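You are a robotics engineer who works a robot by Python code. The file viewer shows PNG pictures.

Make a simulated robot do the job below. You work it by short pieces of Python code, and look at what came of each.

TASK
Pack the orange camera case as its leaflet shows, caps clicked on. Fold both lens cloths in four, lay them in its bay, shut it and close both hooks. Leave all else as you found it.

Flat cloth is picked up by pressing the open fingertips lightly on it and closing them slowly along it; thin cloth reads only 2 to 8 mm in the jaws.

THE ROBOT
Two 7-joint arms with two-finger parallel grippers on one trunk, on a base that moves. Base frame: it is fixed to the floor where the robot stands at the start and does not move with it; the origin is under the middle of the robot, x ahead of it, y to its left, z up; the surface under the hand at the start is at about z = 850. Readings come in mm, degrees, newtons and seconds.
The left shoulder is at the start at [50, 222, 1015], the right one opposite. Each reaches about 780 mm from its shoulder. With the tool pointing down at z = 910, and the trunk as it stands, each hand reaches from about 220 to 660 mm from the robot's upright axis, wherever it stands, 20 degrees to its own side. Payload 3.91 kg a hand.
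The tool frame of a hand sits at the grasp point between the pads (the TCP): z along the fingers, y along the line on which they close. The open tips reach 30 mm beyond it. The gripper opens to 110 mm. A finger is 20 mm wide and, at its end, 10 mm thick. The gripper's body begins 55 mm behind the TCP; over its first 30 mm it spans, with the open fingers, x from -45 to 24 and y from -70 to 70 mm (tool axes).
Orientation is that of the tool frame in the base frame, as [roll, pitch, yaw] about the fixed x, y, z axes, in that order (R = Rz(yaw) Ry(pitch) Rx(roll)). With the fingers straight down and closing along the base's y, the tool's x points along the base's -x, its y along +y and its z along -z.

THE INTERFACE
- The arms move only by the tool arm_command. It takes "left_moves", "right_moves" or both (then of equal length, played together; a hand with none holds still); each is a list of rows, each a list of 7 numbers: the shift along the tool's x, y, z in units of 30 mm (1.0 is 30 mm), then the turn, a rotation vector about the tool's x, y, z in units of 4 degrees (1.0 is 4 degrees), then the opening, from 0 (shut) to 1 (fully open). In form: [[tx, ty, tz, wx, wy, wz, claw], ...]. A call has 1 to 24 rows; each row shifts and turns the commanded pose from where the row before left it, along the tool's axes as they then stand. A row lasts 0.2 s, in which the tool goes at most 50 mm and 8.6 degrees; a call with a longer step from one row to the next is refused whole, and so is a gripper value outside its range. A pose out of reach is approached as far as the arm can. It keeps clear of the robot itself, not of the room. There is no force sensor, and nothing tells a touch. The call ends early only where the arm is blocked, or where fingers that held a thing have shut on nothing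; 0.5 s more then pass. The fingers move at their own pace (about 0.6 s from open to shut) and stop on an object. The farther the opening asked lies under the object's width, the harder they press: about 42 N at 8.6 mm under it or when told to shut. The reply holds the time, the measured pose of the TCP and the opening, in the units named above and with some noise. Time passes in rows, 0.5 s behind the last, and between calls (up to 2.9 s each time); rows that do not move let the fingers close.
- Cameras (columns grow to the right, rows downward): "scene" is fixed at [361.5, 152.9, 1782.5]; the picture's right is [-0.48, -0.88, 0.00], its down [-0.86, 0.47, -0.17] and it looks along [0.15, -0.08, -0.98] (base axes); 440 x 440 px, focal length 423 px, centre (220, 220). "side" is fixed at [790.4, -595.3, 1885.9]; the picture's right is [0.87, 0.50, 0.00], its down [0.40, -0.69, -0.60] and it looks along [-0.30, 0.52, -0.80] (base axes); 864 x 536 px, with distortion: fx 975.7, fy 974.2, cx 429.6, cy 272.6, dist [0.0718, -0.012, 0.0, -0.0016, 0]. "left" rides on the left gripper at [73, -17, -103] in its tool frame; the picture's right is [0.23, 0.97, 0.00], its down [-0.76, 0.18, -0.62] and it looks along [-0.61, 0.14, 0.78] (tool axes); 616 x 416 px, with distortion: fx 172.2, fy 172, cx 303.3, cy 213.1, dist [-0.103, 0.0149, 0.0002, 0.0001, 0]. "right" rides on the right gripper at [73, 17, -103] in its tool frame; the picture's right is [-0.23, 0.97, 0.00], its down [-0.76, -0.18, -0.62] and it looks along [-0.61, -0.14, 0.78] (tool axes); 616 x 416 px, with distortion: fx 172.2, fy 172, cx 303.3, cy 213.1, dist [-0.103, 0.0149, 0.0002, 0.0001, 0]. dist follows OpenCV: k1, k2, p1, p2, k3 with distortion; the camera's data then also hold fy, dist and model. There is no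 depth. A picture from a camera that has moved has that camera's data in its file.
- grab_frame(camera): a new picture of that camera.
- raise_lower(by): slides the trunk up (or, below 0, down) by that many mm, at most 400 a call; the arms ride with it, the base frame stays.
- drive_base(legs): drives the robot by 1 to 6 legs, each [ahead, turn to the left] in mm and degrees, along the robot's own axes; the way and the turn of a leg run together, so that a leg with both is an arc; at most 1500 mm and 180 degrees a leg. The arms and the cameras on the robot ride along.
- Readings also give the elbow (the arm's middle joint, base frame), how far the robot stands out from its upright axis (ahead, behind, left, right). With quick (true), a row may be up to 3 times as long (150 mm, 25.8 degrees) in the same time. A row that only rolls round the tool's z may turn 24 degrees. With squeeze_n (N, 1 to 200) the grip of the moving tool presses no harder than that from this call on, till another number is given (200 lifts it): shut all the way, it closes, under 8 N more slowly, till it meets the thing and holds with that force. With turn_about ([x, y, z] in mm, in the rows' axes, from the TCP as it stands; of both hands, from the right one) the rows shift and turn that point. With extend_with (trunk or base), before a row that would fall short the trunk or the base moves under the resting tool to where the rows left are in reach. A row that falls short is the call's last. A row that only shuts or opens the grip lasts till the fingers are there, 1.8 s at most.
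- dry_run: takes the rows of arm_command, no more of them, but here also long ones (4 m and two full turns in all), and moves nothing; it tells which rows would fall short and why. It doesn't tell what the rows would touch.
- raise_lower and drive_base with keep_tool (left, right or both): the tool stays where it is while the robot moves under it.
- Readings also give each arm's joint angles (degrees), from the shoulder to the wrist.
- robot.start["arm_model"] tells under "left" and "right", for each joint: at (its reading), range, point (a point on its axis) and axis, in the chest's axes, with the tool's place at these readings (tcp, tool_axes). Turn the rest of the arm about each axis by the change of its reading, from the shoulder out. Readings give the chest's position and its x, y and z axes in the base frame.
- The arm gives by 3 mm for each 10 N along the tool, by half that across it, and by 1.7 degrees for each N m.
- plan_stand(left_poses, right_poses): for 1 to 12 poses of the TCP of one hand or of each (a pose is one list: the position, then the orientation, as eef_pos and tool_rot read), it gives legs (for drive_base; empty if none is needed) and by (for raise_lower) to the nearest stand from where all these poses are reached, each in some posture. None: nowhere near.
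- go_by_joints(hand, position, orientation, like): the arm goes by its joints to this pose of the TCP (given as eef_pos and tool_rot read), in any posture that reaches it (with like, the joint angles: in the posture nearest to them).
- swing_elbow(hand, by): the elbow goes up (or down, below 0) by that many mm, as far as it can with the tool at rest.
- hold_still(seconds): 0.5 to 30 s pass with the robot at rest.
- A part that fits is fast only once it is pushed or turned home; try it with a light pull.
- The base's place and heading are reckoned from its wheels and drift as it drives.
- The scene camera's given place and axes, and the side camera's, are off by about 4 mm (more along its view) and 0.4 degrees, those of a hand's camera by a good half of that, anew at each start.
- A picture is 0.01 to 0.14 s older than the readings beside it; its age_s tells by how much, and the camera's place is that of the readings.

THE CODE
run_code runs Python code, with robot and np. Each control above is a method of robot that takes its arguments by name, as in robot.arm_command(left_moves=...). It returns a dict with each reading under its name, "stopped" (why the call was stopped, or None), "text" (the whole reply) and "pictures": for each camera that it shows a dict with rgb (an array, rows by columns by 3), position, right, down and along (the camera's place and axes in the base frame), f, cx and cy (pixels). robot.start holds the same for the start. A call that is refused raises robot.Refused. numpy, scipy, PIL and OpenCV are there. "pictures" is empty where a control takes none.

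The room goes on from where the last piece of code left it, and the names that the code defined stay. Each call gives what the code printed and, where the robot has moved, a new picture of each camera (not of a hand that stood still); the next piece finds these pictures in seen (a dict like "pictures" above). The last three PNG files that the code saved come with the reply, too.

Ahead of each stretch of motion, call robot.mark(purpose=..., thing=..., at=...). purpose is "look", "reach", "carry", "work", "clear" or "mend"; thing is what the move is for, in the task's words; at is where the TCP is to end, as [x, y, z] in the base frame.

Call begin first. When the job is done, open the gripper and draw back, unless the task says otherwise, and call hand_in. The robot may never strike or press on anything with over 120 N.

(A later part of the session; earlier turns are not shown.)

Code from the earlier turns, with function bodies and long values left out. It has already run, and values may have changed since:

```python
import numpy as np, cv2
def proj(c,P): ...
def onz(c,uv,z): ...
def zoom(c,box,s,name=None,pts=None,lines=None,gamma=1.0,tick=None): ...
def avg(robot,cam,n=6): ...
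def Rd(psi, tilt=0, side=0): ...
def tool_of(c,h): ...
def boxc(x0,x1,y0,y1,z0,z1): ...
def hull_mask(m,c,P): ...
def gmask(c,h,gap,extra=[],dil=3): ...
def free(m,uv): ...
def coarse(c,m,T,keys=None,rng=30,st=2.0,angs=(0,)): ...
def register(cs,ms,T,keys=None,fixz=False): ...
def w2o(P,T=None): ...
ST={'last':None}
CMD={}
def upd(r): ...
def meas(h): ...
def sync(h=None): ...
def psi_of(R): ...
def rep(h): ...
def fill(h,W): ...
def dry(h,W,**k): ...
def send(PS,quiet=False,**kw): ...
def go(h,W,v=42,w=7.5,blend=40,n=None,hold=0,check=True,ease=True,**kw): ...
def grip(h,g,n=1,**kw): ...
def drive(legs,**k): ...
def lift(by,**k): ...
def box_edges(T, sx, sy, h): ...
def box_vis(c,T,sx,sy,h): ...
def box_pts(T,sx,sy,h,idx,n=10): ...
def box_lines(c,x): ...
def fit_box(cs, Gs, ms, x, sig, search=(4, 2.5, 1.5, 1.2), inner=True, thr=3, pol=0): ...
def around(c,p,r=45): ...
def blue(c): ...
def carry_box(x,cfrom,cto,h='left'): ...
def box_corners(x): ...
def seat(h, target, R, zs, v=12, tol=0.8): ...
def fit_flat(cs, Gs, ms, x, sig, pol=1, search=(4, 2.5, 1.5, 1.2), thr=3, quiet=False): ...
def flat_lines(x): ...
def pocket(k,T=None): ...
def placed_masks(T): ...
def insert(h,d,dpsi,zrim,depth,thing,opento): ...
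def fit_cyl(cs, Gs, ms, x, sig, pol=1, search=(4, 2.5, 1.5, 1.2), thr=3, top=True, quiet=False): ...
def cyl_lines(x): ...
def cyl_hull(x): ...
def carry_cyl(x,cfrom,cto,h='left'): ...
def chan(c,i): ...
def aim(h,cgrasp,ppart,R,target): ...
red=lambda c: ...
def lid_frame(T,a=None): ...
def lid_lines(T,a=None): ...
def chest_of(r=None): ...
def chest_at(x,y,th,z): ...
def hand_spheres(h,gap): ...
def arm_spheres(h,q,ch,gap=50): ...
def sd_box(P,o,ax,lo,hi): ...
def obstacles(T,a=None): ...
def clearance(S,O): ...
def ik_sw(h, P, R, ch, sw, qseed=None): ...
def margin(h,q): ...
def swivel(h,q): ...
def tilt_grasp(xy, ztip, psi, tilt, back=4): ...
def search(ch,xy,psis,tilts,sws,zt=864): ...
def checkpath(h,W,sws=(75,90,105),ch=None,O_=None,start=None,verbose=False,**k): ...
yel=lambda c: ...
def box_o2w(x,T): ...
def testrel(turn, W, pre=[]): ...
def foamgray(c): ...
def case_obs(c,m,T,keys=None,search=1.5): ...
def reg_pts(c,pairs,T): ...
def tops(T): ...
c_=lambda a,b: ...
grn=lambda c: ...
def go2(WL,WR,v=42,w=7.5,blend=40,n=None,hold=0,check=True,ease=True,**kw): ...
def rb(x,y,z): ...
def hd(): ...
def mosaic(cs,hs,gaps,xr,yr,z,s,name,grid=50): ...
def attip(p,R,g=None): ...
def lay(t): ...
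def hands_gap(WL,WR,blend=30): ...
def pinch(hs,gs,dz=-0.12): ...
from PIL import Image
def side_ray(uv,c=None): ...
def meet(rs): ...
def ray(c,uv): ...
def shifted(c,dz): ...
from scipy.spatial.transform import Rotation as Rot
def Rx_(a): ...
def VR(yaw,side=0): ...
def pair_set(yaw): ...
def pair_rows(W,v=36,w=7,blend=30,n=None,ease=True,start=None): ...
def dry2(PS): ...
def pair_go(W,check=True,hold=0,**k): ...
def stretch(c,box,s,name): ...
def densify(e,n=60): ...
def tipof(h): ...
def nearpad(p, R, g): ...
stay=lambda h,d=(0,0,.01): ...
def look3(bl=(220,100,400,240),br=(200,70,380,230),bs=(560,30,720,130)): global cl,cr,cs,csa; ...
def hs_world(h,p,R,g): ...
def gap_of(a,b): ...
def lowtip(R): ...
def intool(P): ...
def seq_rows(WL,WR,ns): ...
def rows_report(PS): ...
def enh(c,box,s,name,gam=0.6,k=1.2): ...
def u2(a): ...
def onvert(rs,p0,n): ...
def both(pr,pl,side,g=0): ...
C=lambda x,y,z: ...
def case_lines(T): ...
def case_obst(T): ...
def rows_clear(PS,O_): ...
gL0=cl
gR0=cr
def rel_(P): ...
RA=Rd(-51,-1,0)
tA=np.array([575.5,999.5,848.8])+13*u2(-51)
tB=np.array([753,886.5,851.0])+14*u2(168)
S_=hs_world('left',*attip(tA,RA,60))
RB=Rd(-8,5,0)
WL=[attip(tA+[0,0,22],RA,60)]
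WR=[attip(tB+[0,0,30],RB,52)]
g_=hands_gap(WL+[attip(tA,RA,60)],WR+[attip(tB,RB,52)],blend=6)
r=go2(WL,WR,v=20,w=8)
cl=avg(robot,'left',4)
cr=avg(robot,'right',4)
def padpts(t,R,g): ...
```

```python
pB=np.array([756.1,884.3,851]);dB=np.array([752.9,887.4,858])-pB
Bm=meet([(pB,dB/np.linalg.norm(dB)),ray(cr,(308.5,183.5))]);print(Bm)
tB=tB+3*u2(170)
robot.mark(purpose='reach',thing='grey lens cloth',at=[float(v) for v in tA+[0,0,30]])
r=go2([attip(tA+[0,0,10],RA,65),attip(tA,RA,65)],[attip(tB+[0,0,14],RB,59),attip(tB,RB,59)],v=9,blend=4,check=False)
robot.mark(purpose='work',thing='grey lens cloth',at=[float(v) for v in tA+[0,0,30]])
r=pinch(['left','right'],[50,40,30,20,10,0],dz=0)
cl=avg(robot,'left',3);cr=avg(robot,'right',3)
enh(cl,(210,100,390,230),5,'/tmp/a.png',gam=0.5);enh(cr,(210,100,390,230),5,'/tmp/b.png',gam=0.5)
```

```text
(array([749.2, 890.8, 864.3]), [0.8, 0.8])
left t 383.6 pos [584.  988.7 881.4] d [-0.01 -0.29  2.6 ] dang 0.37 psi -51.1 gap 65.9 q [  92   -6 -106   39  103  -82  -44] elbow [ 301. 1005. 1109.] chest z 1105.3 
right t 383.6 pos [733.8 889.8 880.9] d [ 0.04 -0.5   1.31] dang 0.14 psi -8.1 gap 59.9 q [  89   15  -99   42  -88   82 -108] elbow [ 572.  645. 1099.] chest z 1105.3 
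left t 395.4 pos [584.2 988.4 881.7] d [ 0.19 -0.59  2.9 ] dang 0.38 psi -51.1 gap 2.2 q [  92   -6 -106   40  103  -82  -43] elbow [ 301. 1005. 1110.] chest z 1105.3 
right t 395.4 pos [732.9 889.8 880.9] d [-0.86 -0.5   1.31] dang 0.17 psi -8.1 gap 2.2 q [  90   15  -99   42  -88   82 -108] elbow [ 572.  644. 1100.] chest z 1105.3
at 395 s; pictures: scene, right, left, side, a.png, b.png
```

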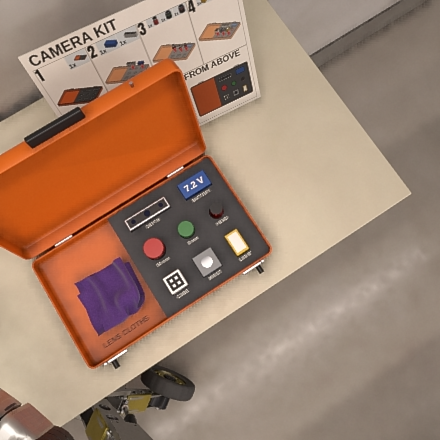

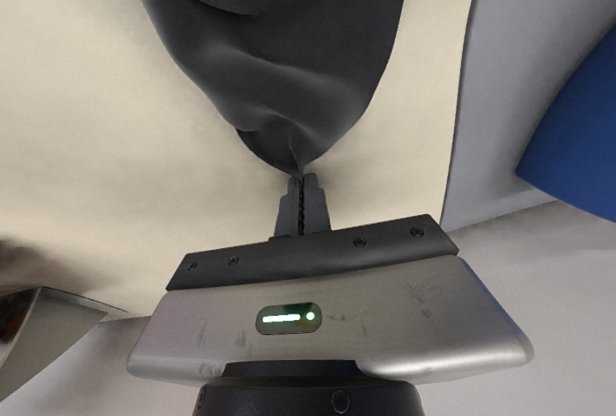

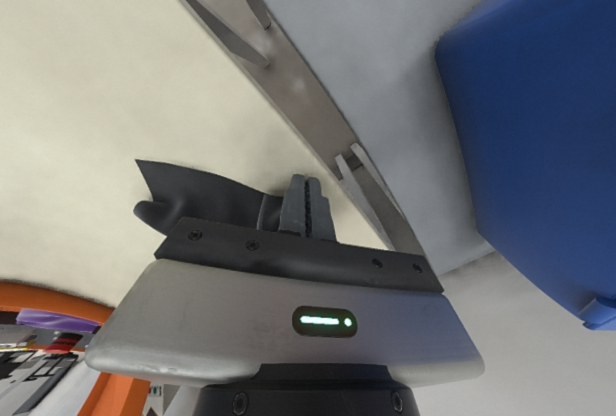

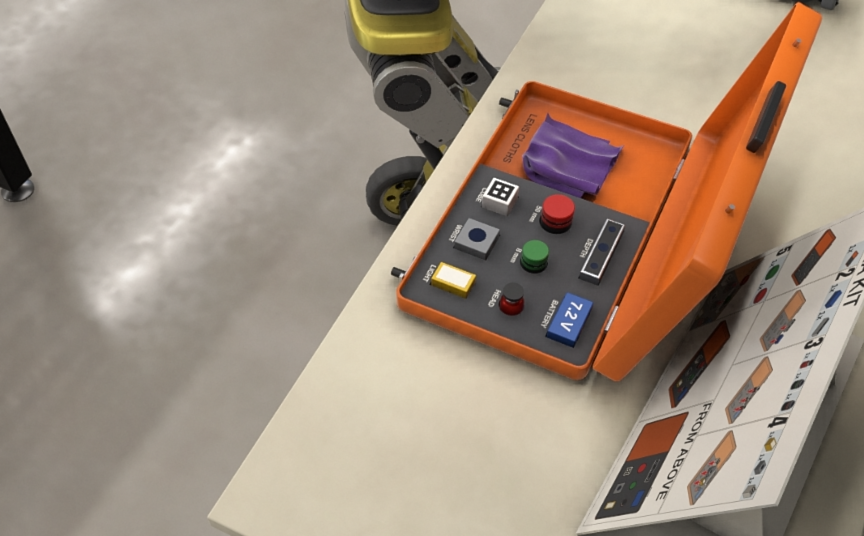

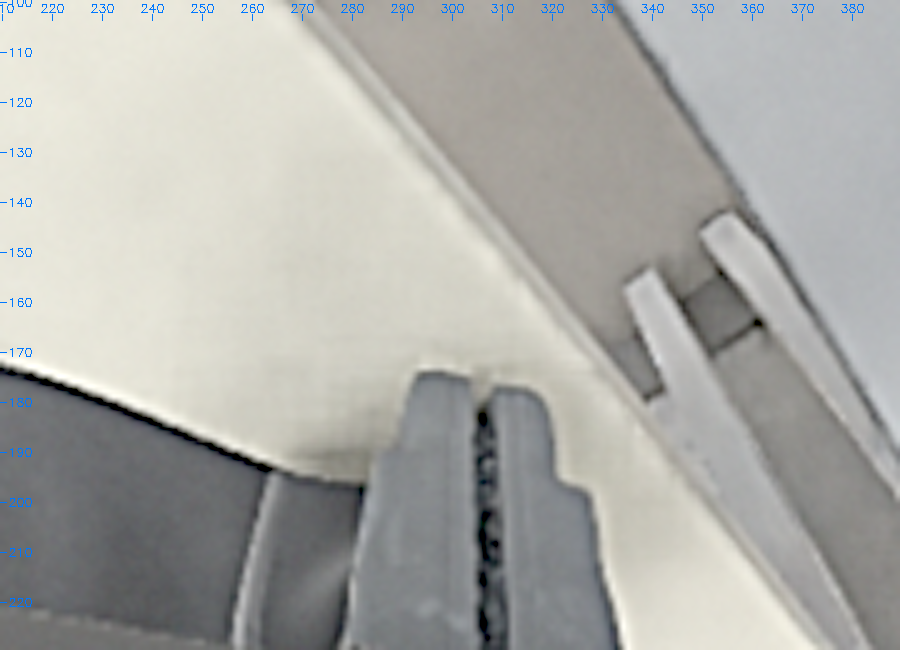

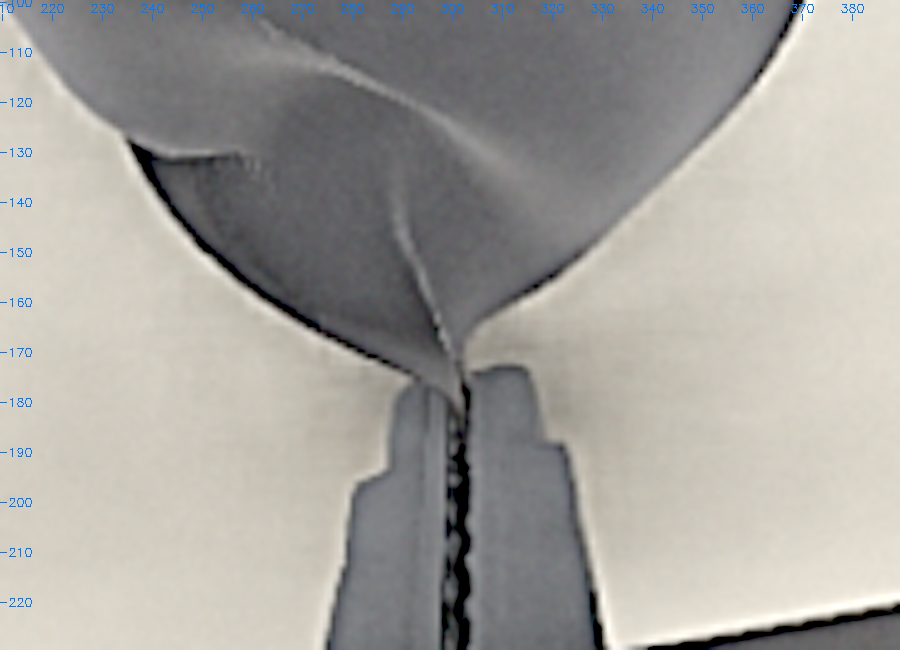

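```python
def pr_(c,al,z,half=100,dyaw=28,side=0,g=0,dz=0,tl=0,tr=0):
    c=np.array([c[0],c[1],z],float);Sd=Rot.from_rotvec(-np.radians(side)*u2(al)).as_matrix() # side>0: hands lean toward al+90
    return attip(c-half*u2(al)+[0,0,dz],Sd@Rd(al-dyaw,tl,0),g),attip(c+half*u2(al),Sd@Rd(al+dyaw,tr,0),g)
print(np.linalg.norm(tipof('left')-tipof('right')))
for al,c in ((-10,(530,800)),(-20,(530,795)),(-35,(530,790))):
    c=np.r_[c,0.];t=u2(al+90)
    K=[pr_(c+125*t,al,1110),pr_(c+110*t,al,1060),pr_(c-85*t,al,955),pr_(c-55*t,al,935),pr_(c+30*t,al,862,dyaw=40,side=10)]
    PS=seq_rows([k[0] for k in K],[k[1] for k in K],[4,2,6,2,4]);print(al,min(x[0] for x in rows_report(PS)),dry2(PS))
```

```text
182.2152819618353
-10 28 every row is in reach
-20 30 every row is in reach
-35 31 every row is in reach
at 395 s; pictures: scene, side
```

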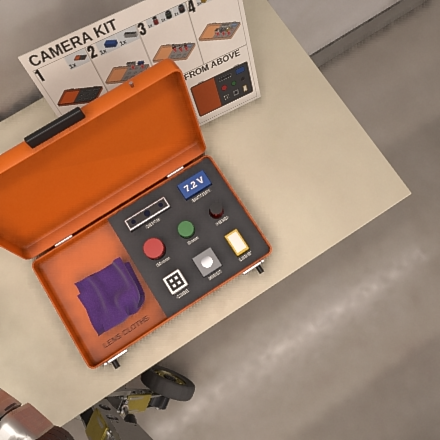

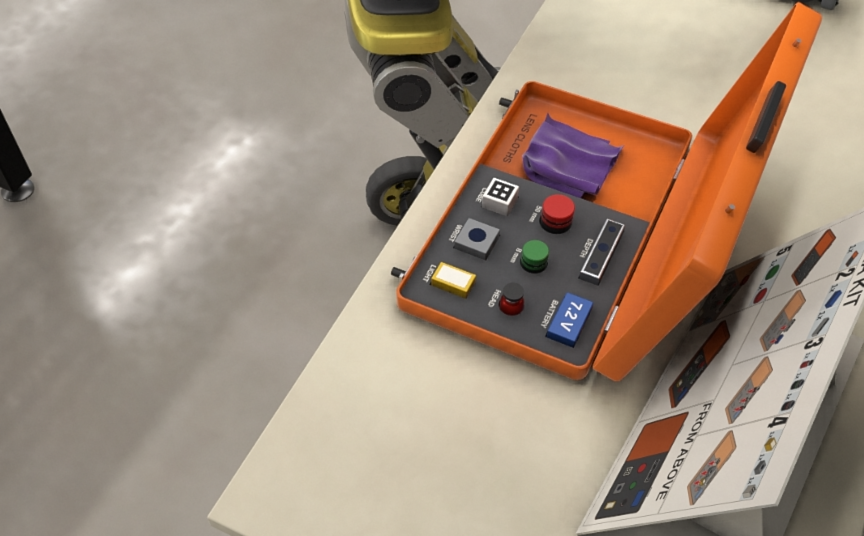

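```python
al=-10;cG=np.array([530,795,0.]);tG=u2(al+90)
m0=(tipof('left')+tipof('right'))/2
K=[pr_(m0+[-18,-8,0],-31,935,half=91,dyaw=22,tr=3),pr_(cG+125*tG,al,1118,half=97,dyaw=24)]
PS=seq_rows([k[0] for k in K],[k[1] for k in K],[4,8]);print(rows_report(PS));t=dry2(PS);print(t);assert 'every row' in t
robot.mark(purpose='work',thing='grey lens cloth',at=[float(v) for v in K[-1][0][0]])
r=send(PS)
cl=avg(robot,'left',2);cr=avg(robot,'right',2)
enh(cl,(200,60,420,240),4,'/tmp/a.png',gam=0.5);enh(cr,(150,0,450,220),3,'/tmp/b.png',gam=0.5)
```

```text
[(24, 182), (25, 182), (27, 182), (28, 182), (29, 182), (30, 183), (32, 184), (35, 185), (37, 187), (41, 189), (44, 191), (48, 194)]
every row is in reach
left t 398.3 pos [ 455.9  935.2 1148.4] d [-0.28  0.26  0.4 ] dang 0.10 psi -33.9 gap 2.2 q [ 124   13  -93   76  121 -102   -5] elbow [ 203. 1055. 1268.] chest z 1105.7 
right t 398.3 pos [ 647.   901.4 1147.8] d [-0.23  0.14 -0.2 ] dang 0.37 psi 14.2 gap 2.2 q [ 114    8  -89   37  -78  112 -125] elbow [ 533.  661. 1228.] chest z 1105.7
at 400 s; pictures: scene, right, left, side, a.png, b.png
```

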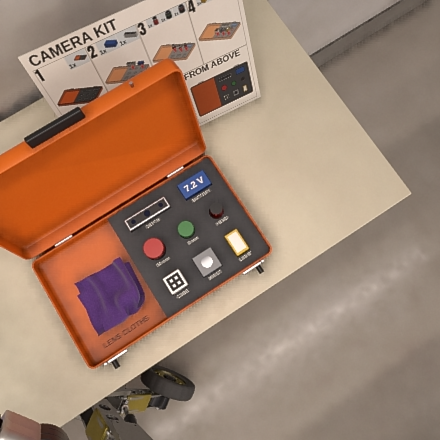

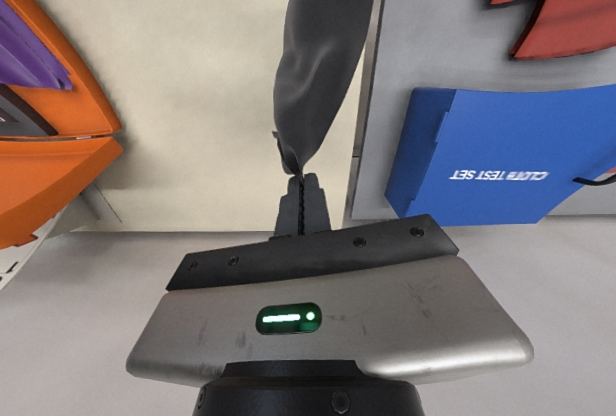

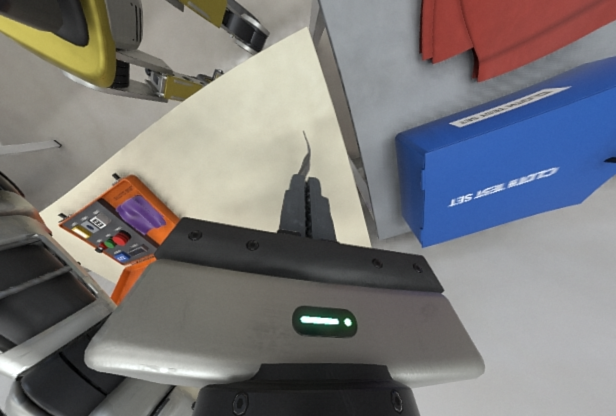

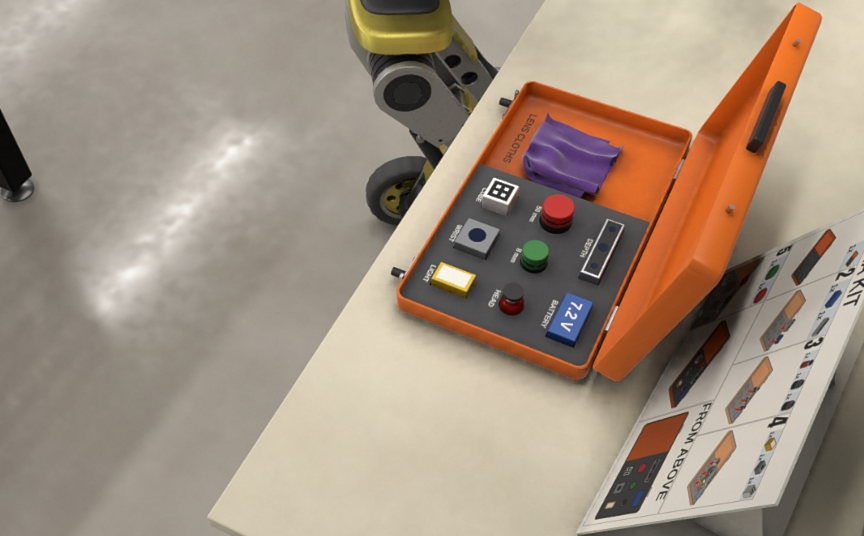

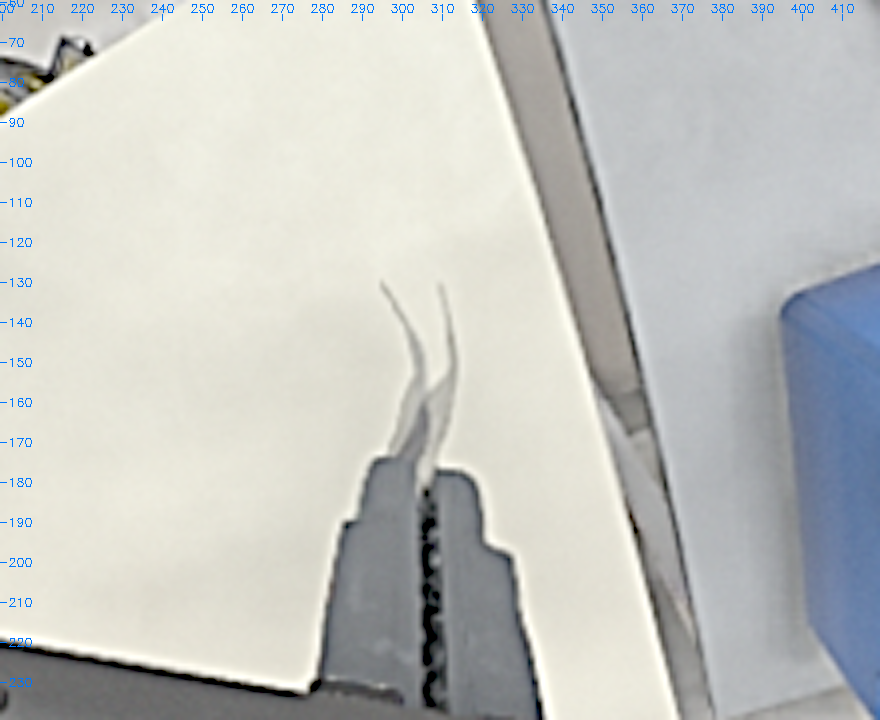

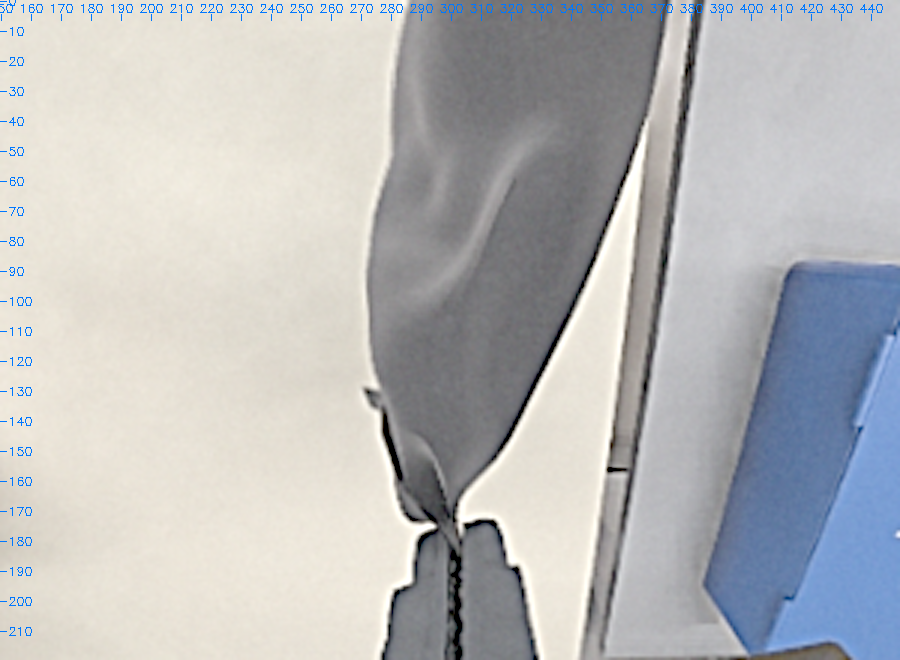

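```python
import inspect
cl=avg(robot,'left',4);cr=avg(robot,'right',4);cs=avg(robot,'side',4)
Image.fromarray(cv2.resize(cl['rgb'].astype(np.uint8),None,fx=2,fy=2,interpolation=cv2.INTER_CUBIC)).save('/tmp/a.png')
Image.fromarray(cv2.resize(cr['rgb'].astype(np.uint8),None,fx=2,fy=2,interpolation=cv2.INTER_CUBIC)).save('/tmp/b.png')
Image.fromarray(cs['rgb'].astype(np.uint8)).save('/tmp/c.png')
print(ST['last']['text'][:1500])
```

```text
time: 398.3
left_eef_pos: [455.9, 935.2, 1148.4]
left_tool_rot: [-180.0, 0.0, 146.1]
left_finger_gap: 2.2
left_joint angles: [123.7, 12.9, -92.8, 76.4, 121.1, -102.0, -5.0]
left_elbow: [203.0, 1055.0, 1268.0]
right_eef_pos: [647.0, 901.4, 1147.8]
right_tool_rot: [-179.7, -0.1, -165.8]
right_finger_gap: 2.2
right_joint angles: [114.3, 8.1, -89.1, 37.4, -78.3, 111.8, -125.3]
right_elbow: [533.0, 661.0, 1228.0]
left joints allow a turn about the tool's z of: [170.0, -200.0]
right joints allow a turn about the tool's z of: [300.0, -40.0]
trunk travel left (down, up): [-348.0, 135.0]
robot x, y, heading: [129.0, 665.1, 37.2]
stands out: [600.0, 290.0, 330.0, 300.0]
chest position: [129.7, 661.9, 1105.7]
chest axes: [[0.7974, 0.6035, -0.0003], [-0.6035, 0.7974, 0.0001], [0.0003, 0.0001, 1.0]]
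at 401 s; pictures: a.png, b.png, c.png
```

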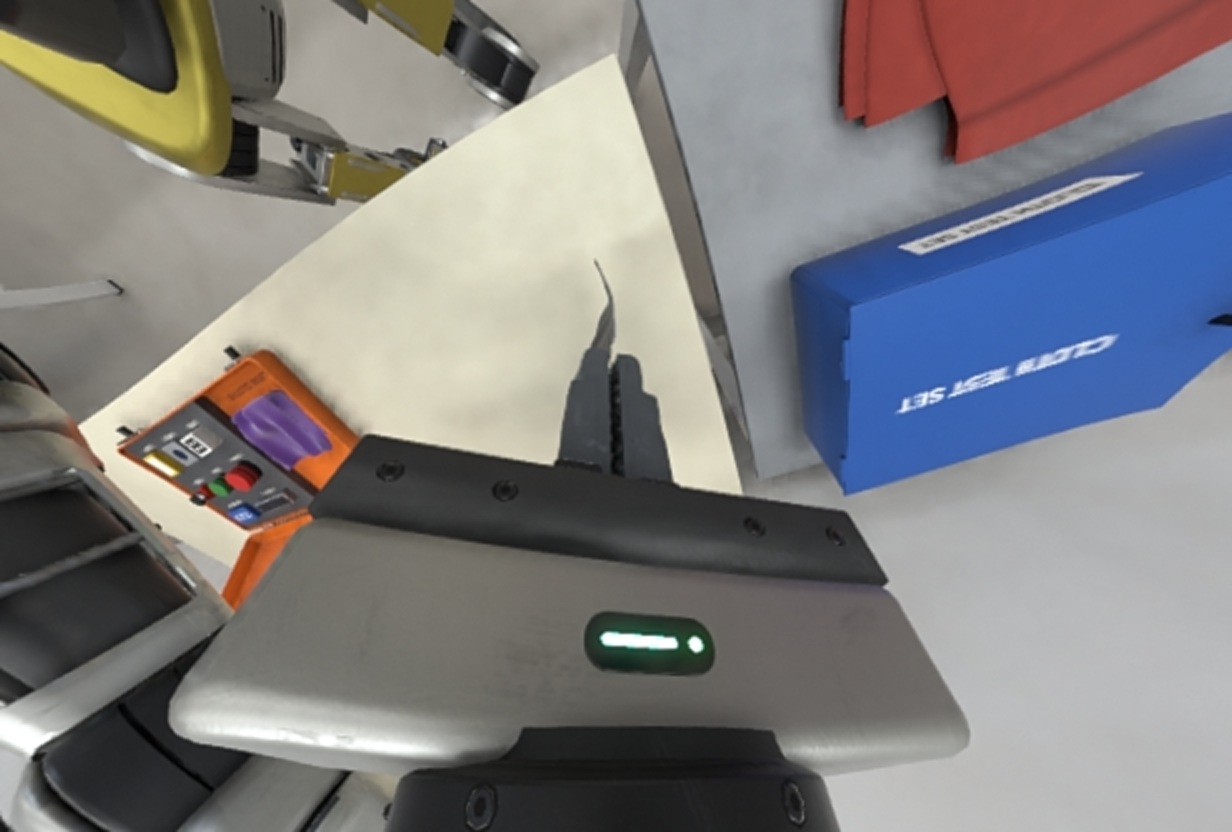

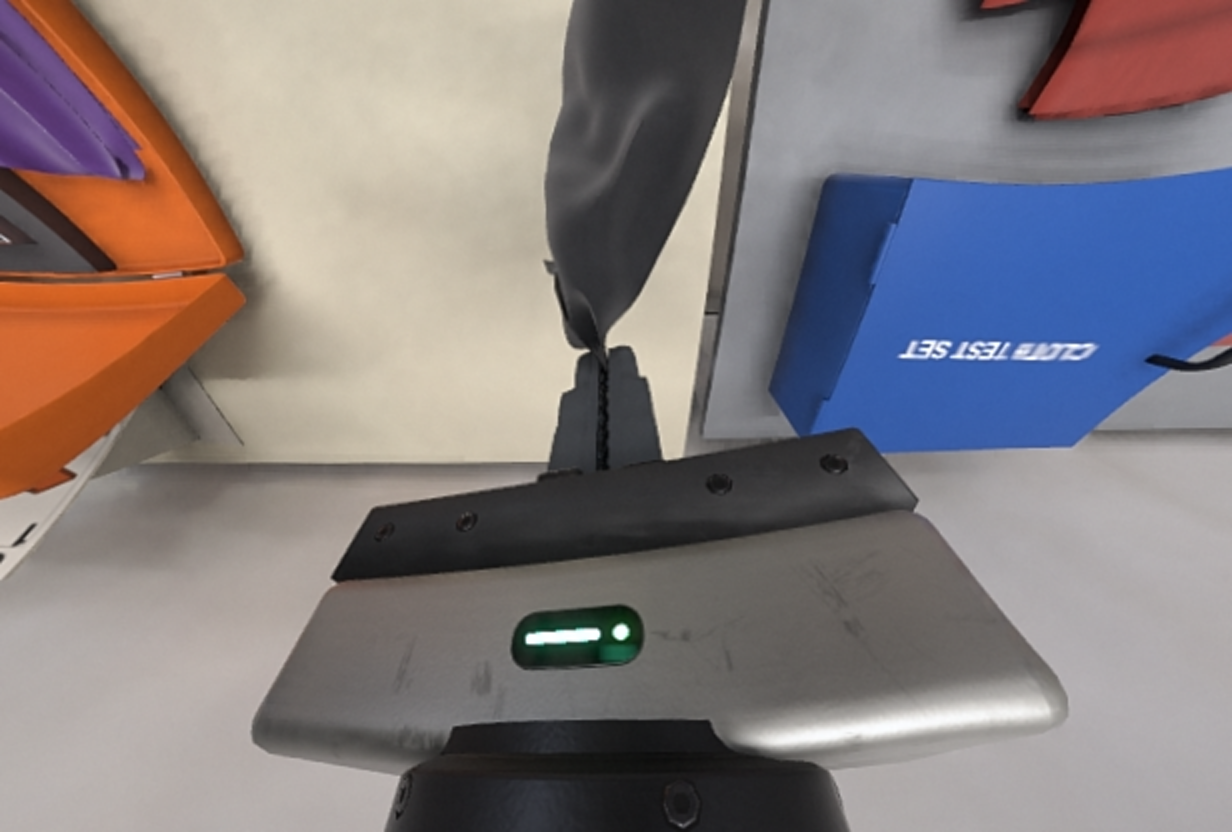

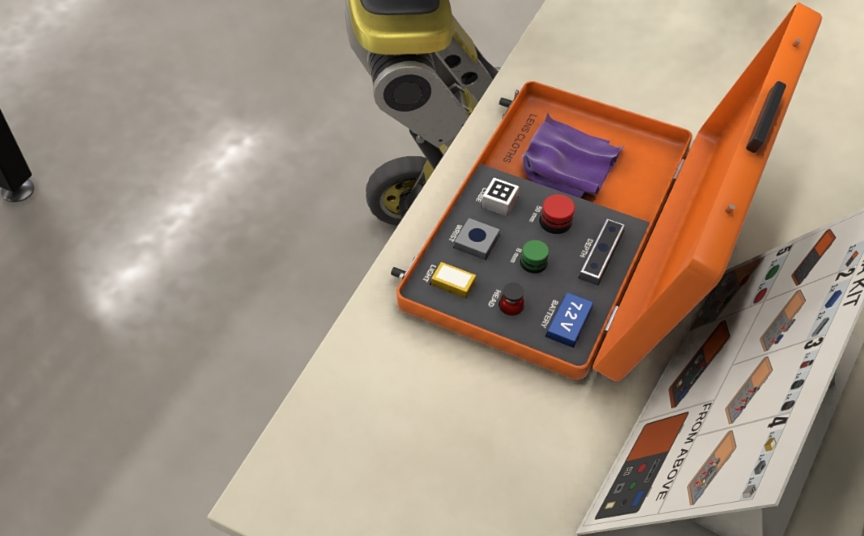

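```python
enh(cr,(240,0,400,200),5,'/tmp/a.png');enh(cl,(270,110,340,200),10,'/tmp/b.png')
def onplane(c,uv,p0,n):
    o,d=ray(c,uv);t=np.dot(p0-o,n)/np.dot(d,n);return o+t*d
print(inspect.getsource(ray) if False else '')
tL=tipof('left');tR=tipof('right');print(tL,tR)
nn=np.array([tG[0],tG[1],0]);
for z in (900,910,920,930):
    print(z,onz(cl,(298,130),z),onz(cr,(273,130),z))
```

```text
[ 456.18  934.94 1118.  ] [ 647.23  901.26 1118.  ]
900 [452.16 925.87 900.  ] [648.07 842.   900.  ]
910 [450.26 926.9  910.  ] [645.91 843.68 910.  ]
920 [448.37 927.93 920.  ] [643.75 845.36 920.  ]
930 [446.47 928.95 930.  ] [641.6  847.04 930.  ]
at 401 s; pictures: a.png, b.png
```

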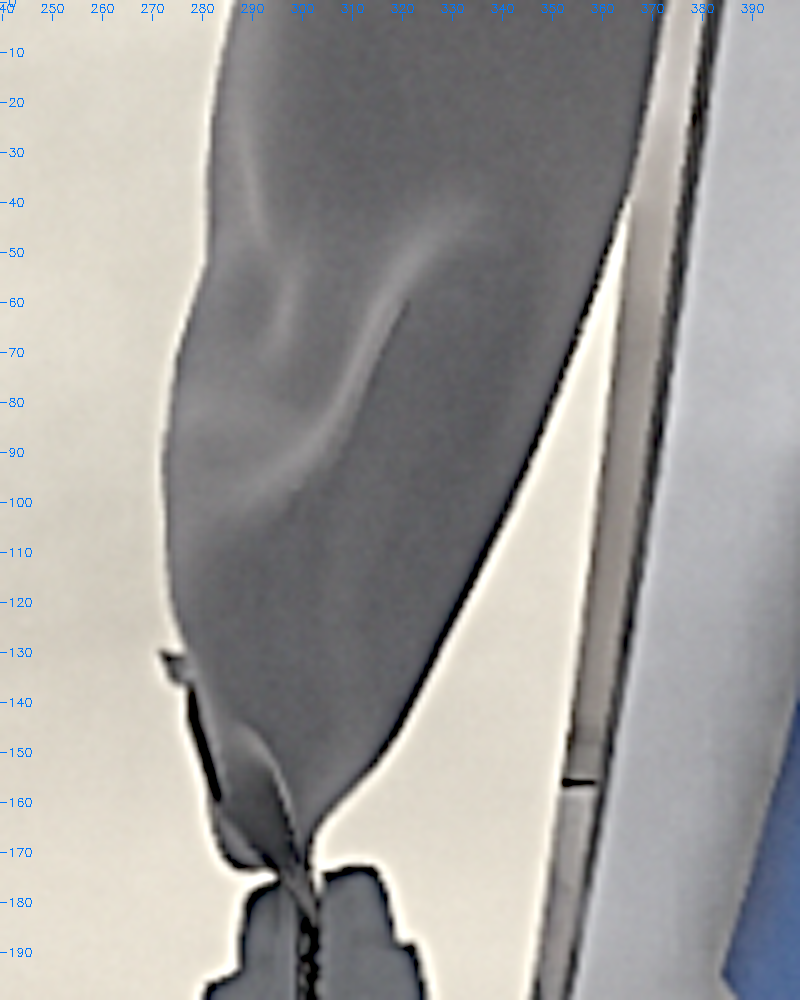

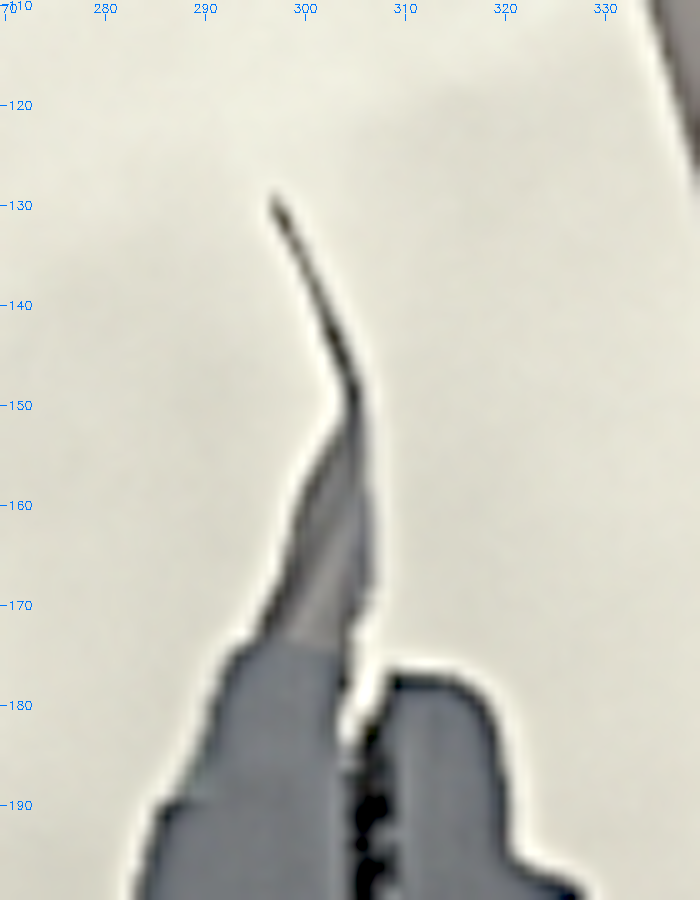

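```python
L,R_=pr_(cG+120*tG,al,1090,half=101,dyaw=24)
robot.mark(purpose='work',thing='grey lens cloth, first fold',at=[float(v) for v in L[0]])
r=go2([L],[R_],v=12,hold=3)
look3((250,90,360,210),(230,0,410,200))
for z in (870,880,890):
    print(z,onz(cl,(298,130),z),onz(cr,(273,130),z))
```

```text
left t 402.4 pos [ 451.2  930.7 1120.9] d [-0.17 -0.02  0.9 ] dang 0.10 psi -33.9 gap 2.2 q [121  15 -93  82 120 -99  -2] elbow [ 201. 1065. 1258.] chest z 1105.7 
right t 402.4 pos [ 650.8  895.9 1119.8] d [ 0.5   0.26 -0.2 ] dang 0.32 psi 14.0 gap 2.2 q [ 112   13  -89   46  -78  109 -122] elbow [ 549.  644. 1214.] chest z 1105.7 
870 [448.06 921.28 870.  ] [652.09 836.42 870.  ]
880 [446.16 922.31 880.  ] [649.93 838.1  880.  ]
890 [444.27 923.34 890.  ] [647.78 839.78 890.  ]
at 403 s; pictures: scene, right, left, side, a.png, b.png, c.png
```

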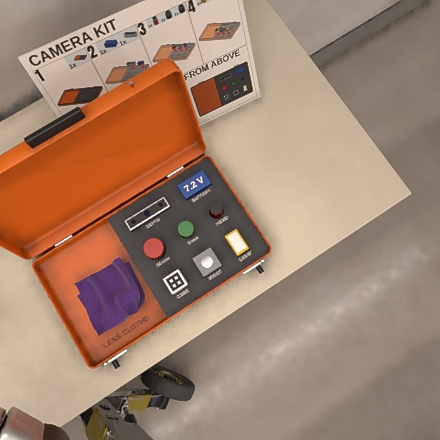

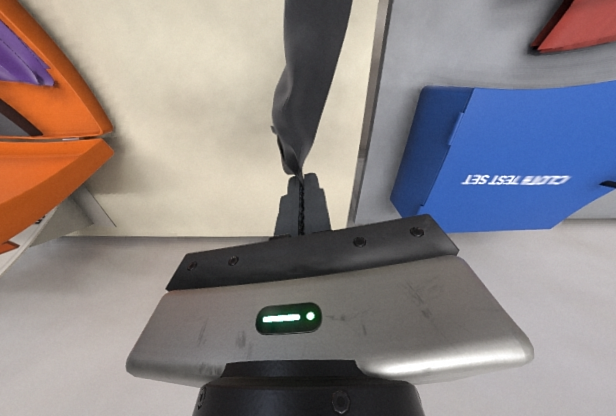

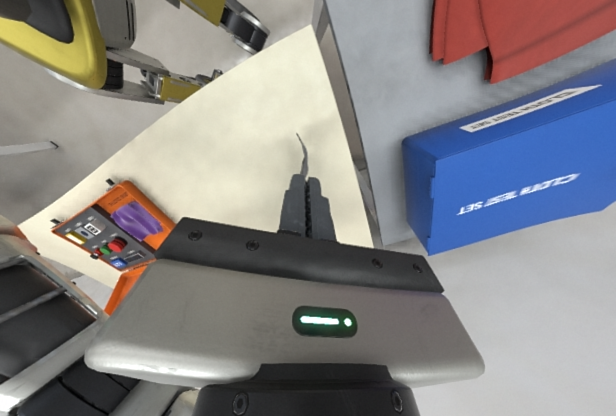

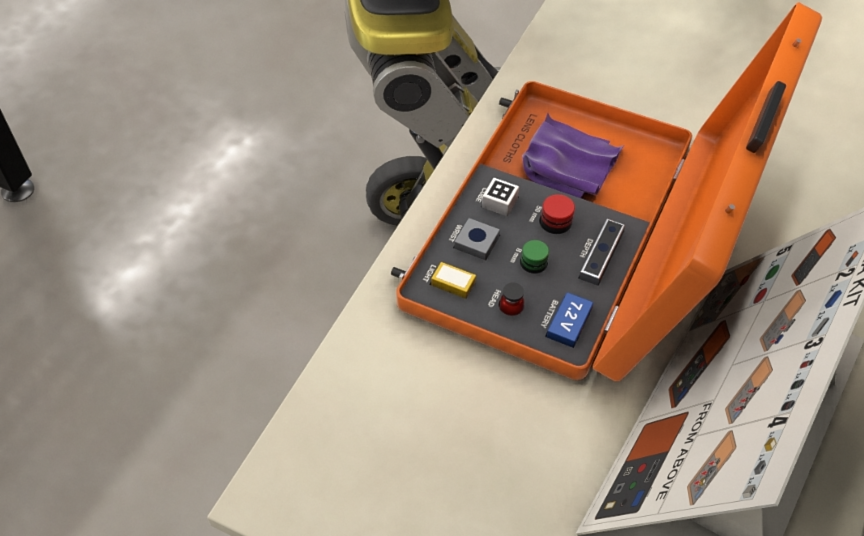

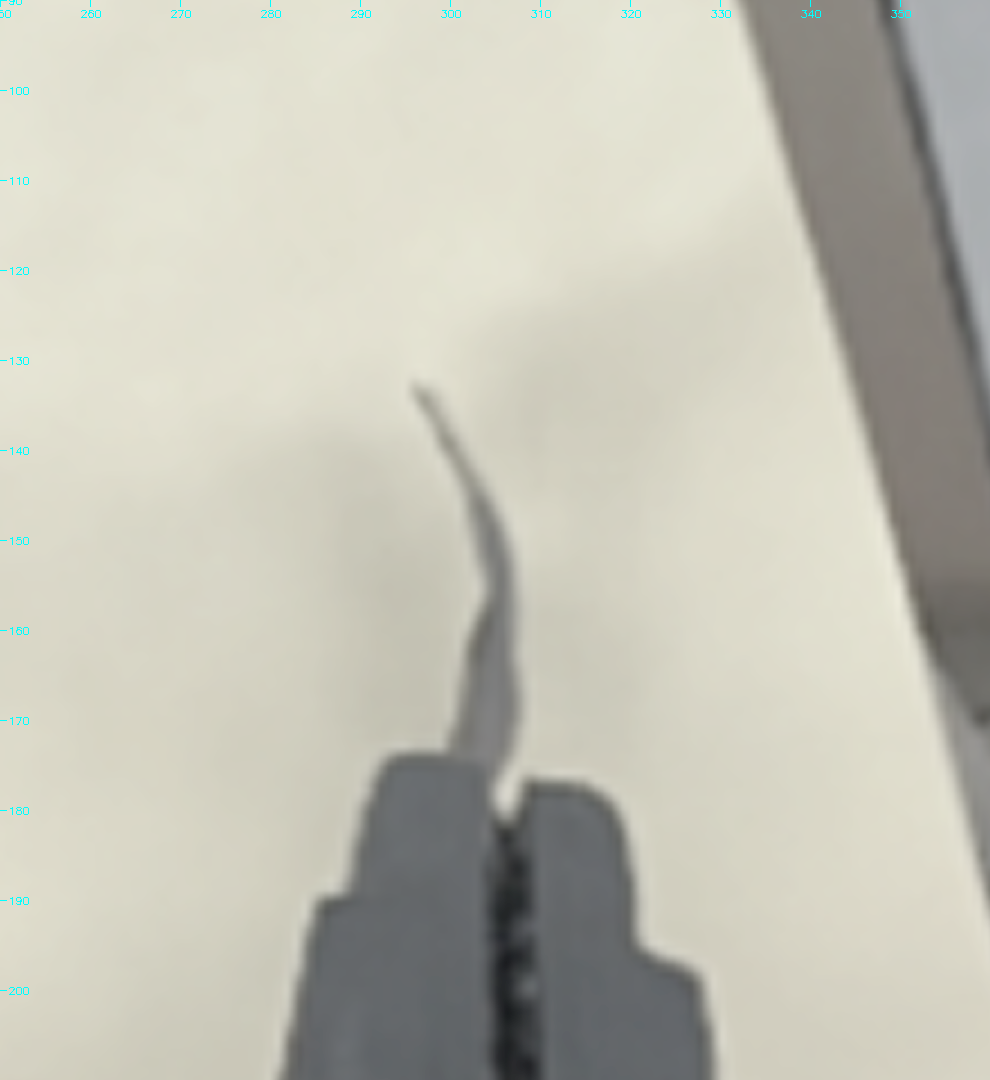

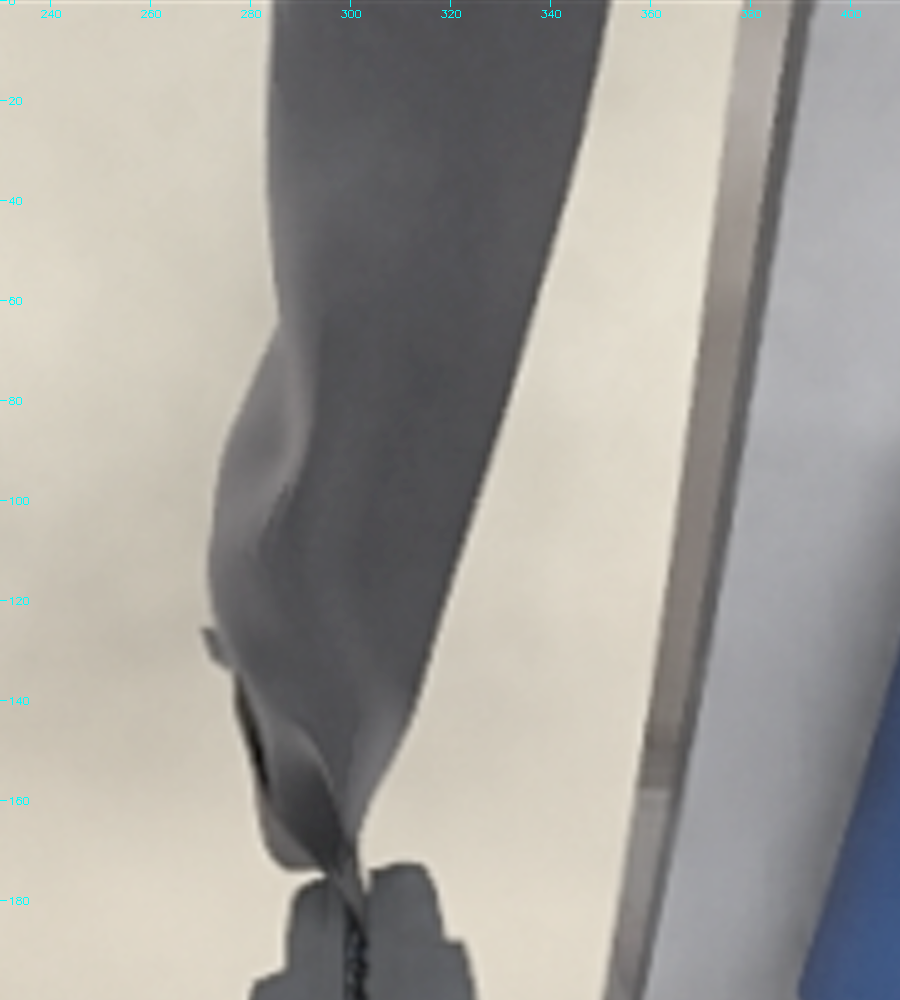

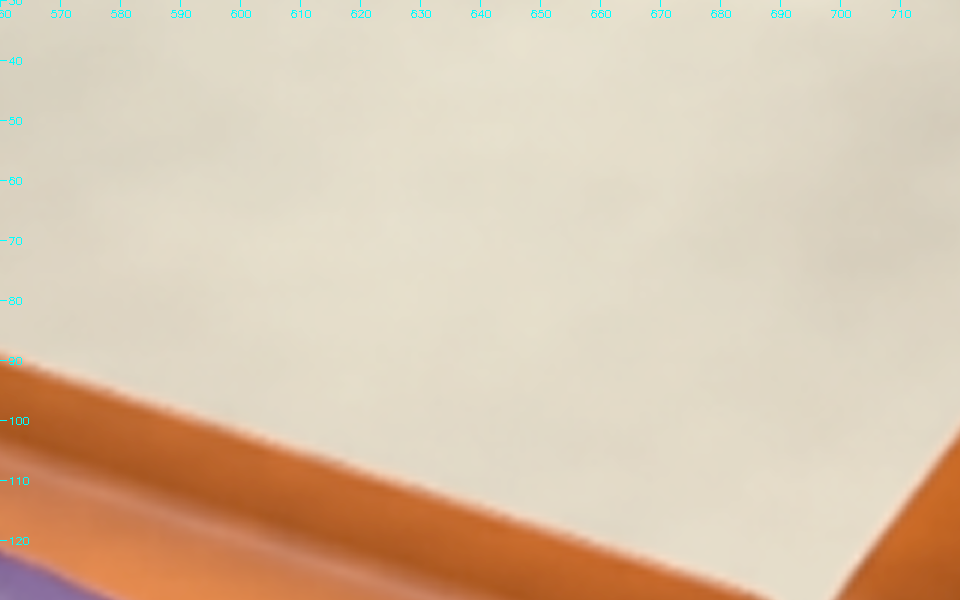

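```python
tL=tipof('left');tR=tipof('right')
cr=avg(robot,'right',3);cl=avg(robot,'left',3)
for f in np.linspace(0,0.6,7):
    p=tR+(tL-tR)*f
    print(round(f,1),[np.round(proj(cr,p+[0,0,dz]),0) for dz in (0,-30,-100,-220)])
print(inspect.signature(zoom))
ls=[[tR+(tL-tR)*f+[0,0,dz] for f in np.linspace(0,1,12)] for dz in (0,-50,-110,-220)]
print(np.round(cr['position']),np.round(cl['position']))
```

```text
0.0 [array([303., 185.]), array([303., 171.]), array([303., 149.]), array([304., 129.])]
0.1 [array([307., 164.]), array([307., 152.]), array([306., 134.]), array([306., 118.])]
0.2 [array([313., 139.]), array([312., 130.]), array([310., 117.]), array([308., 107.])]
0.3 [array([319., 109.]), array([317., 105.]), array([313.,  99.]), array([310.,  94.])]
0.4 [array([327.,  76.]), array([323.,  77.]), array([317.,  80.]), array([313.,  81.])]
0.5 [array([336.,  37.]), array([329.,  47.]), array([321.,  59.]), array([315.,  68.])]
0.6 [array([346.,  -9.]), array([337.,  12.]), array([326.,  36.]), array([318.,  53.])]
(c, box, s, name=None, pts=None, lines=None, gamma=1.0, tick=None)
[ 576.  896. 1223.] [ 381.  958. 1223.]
at 403 s; pictures: none, as the robot has not moved
```

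```python
W=[pr_(cG+100*tG,al,1062,half=102,dyaw=24),pr_(cG+35*tG,al,1046,half=102,dyaw=24),pr_(cG-85*tG,al,957,half=102,dyaw=26)]
robot.mark(purpose='work',thing='grey lens cloth, first fold',at=[float(v) for v in W[-1][0][0]])
r=go2([w[0] for w in W],[w[1] for w in W],v=20,hold=2)
cl=avg(robot,'left',4);cr=avg(robot,'right',4)
mosaic([cl,cr],['left','right'],[2.2,2.2],(340,740),(620,1000),850.5,2.5,'/tmp/m.png',50)
enh(cl,(240,60,460,220),5,'/tmp/a.png');enh(cr,(240,0,460,220),4,'/tmp/b.png')
```

```text
left t 406.4 pos [414.8 728.5 987.9] d [ 0.01 -0.5   0.9 ] dang 0.22 psi -35.9 gap 2.2 q [117  -8 -96  99 115 -76  30] elbow [ 280.  978. 1236.] chest z 1105.1 
right t 406.4 pos [615.2 694.2 987.1] d [-0.49  0.62  0.1 ] dang 0.42 psi 15.9 gap 2.2 q [ 102   61  -91  110  -81   97 -109] elbow [ 581.  411. 1140.] chest z 1105.1
at 407 s; pictures: scene, right, left, side, m.png, a.png, b.png
```

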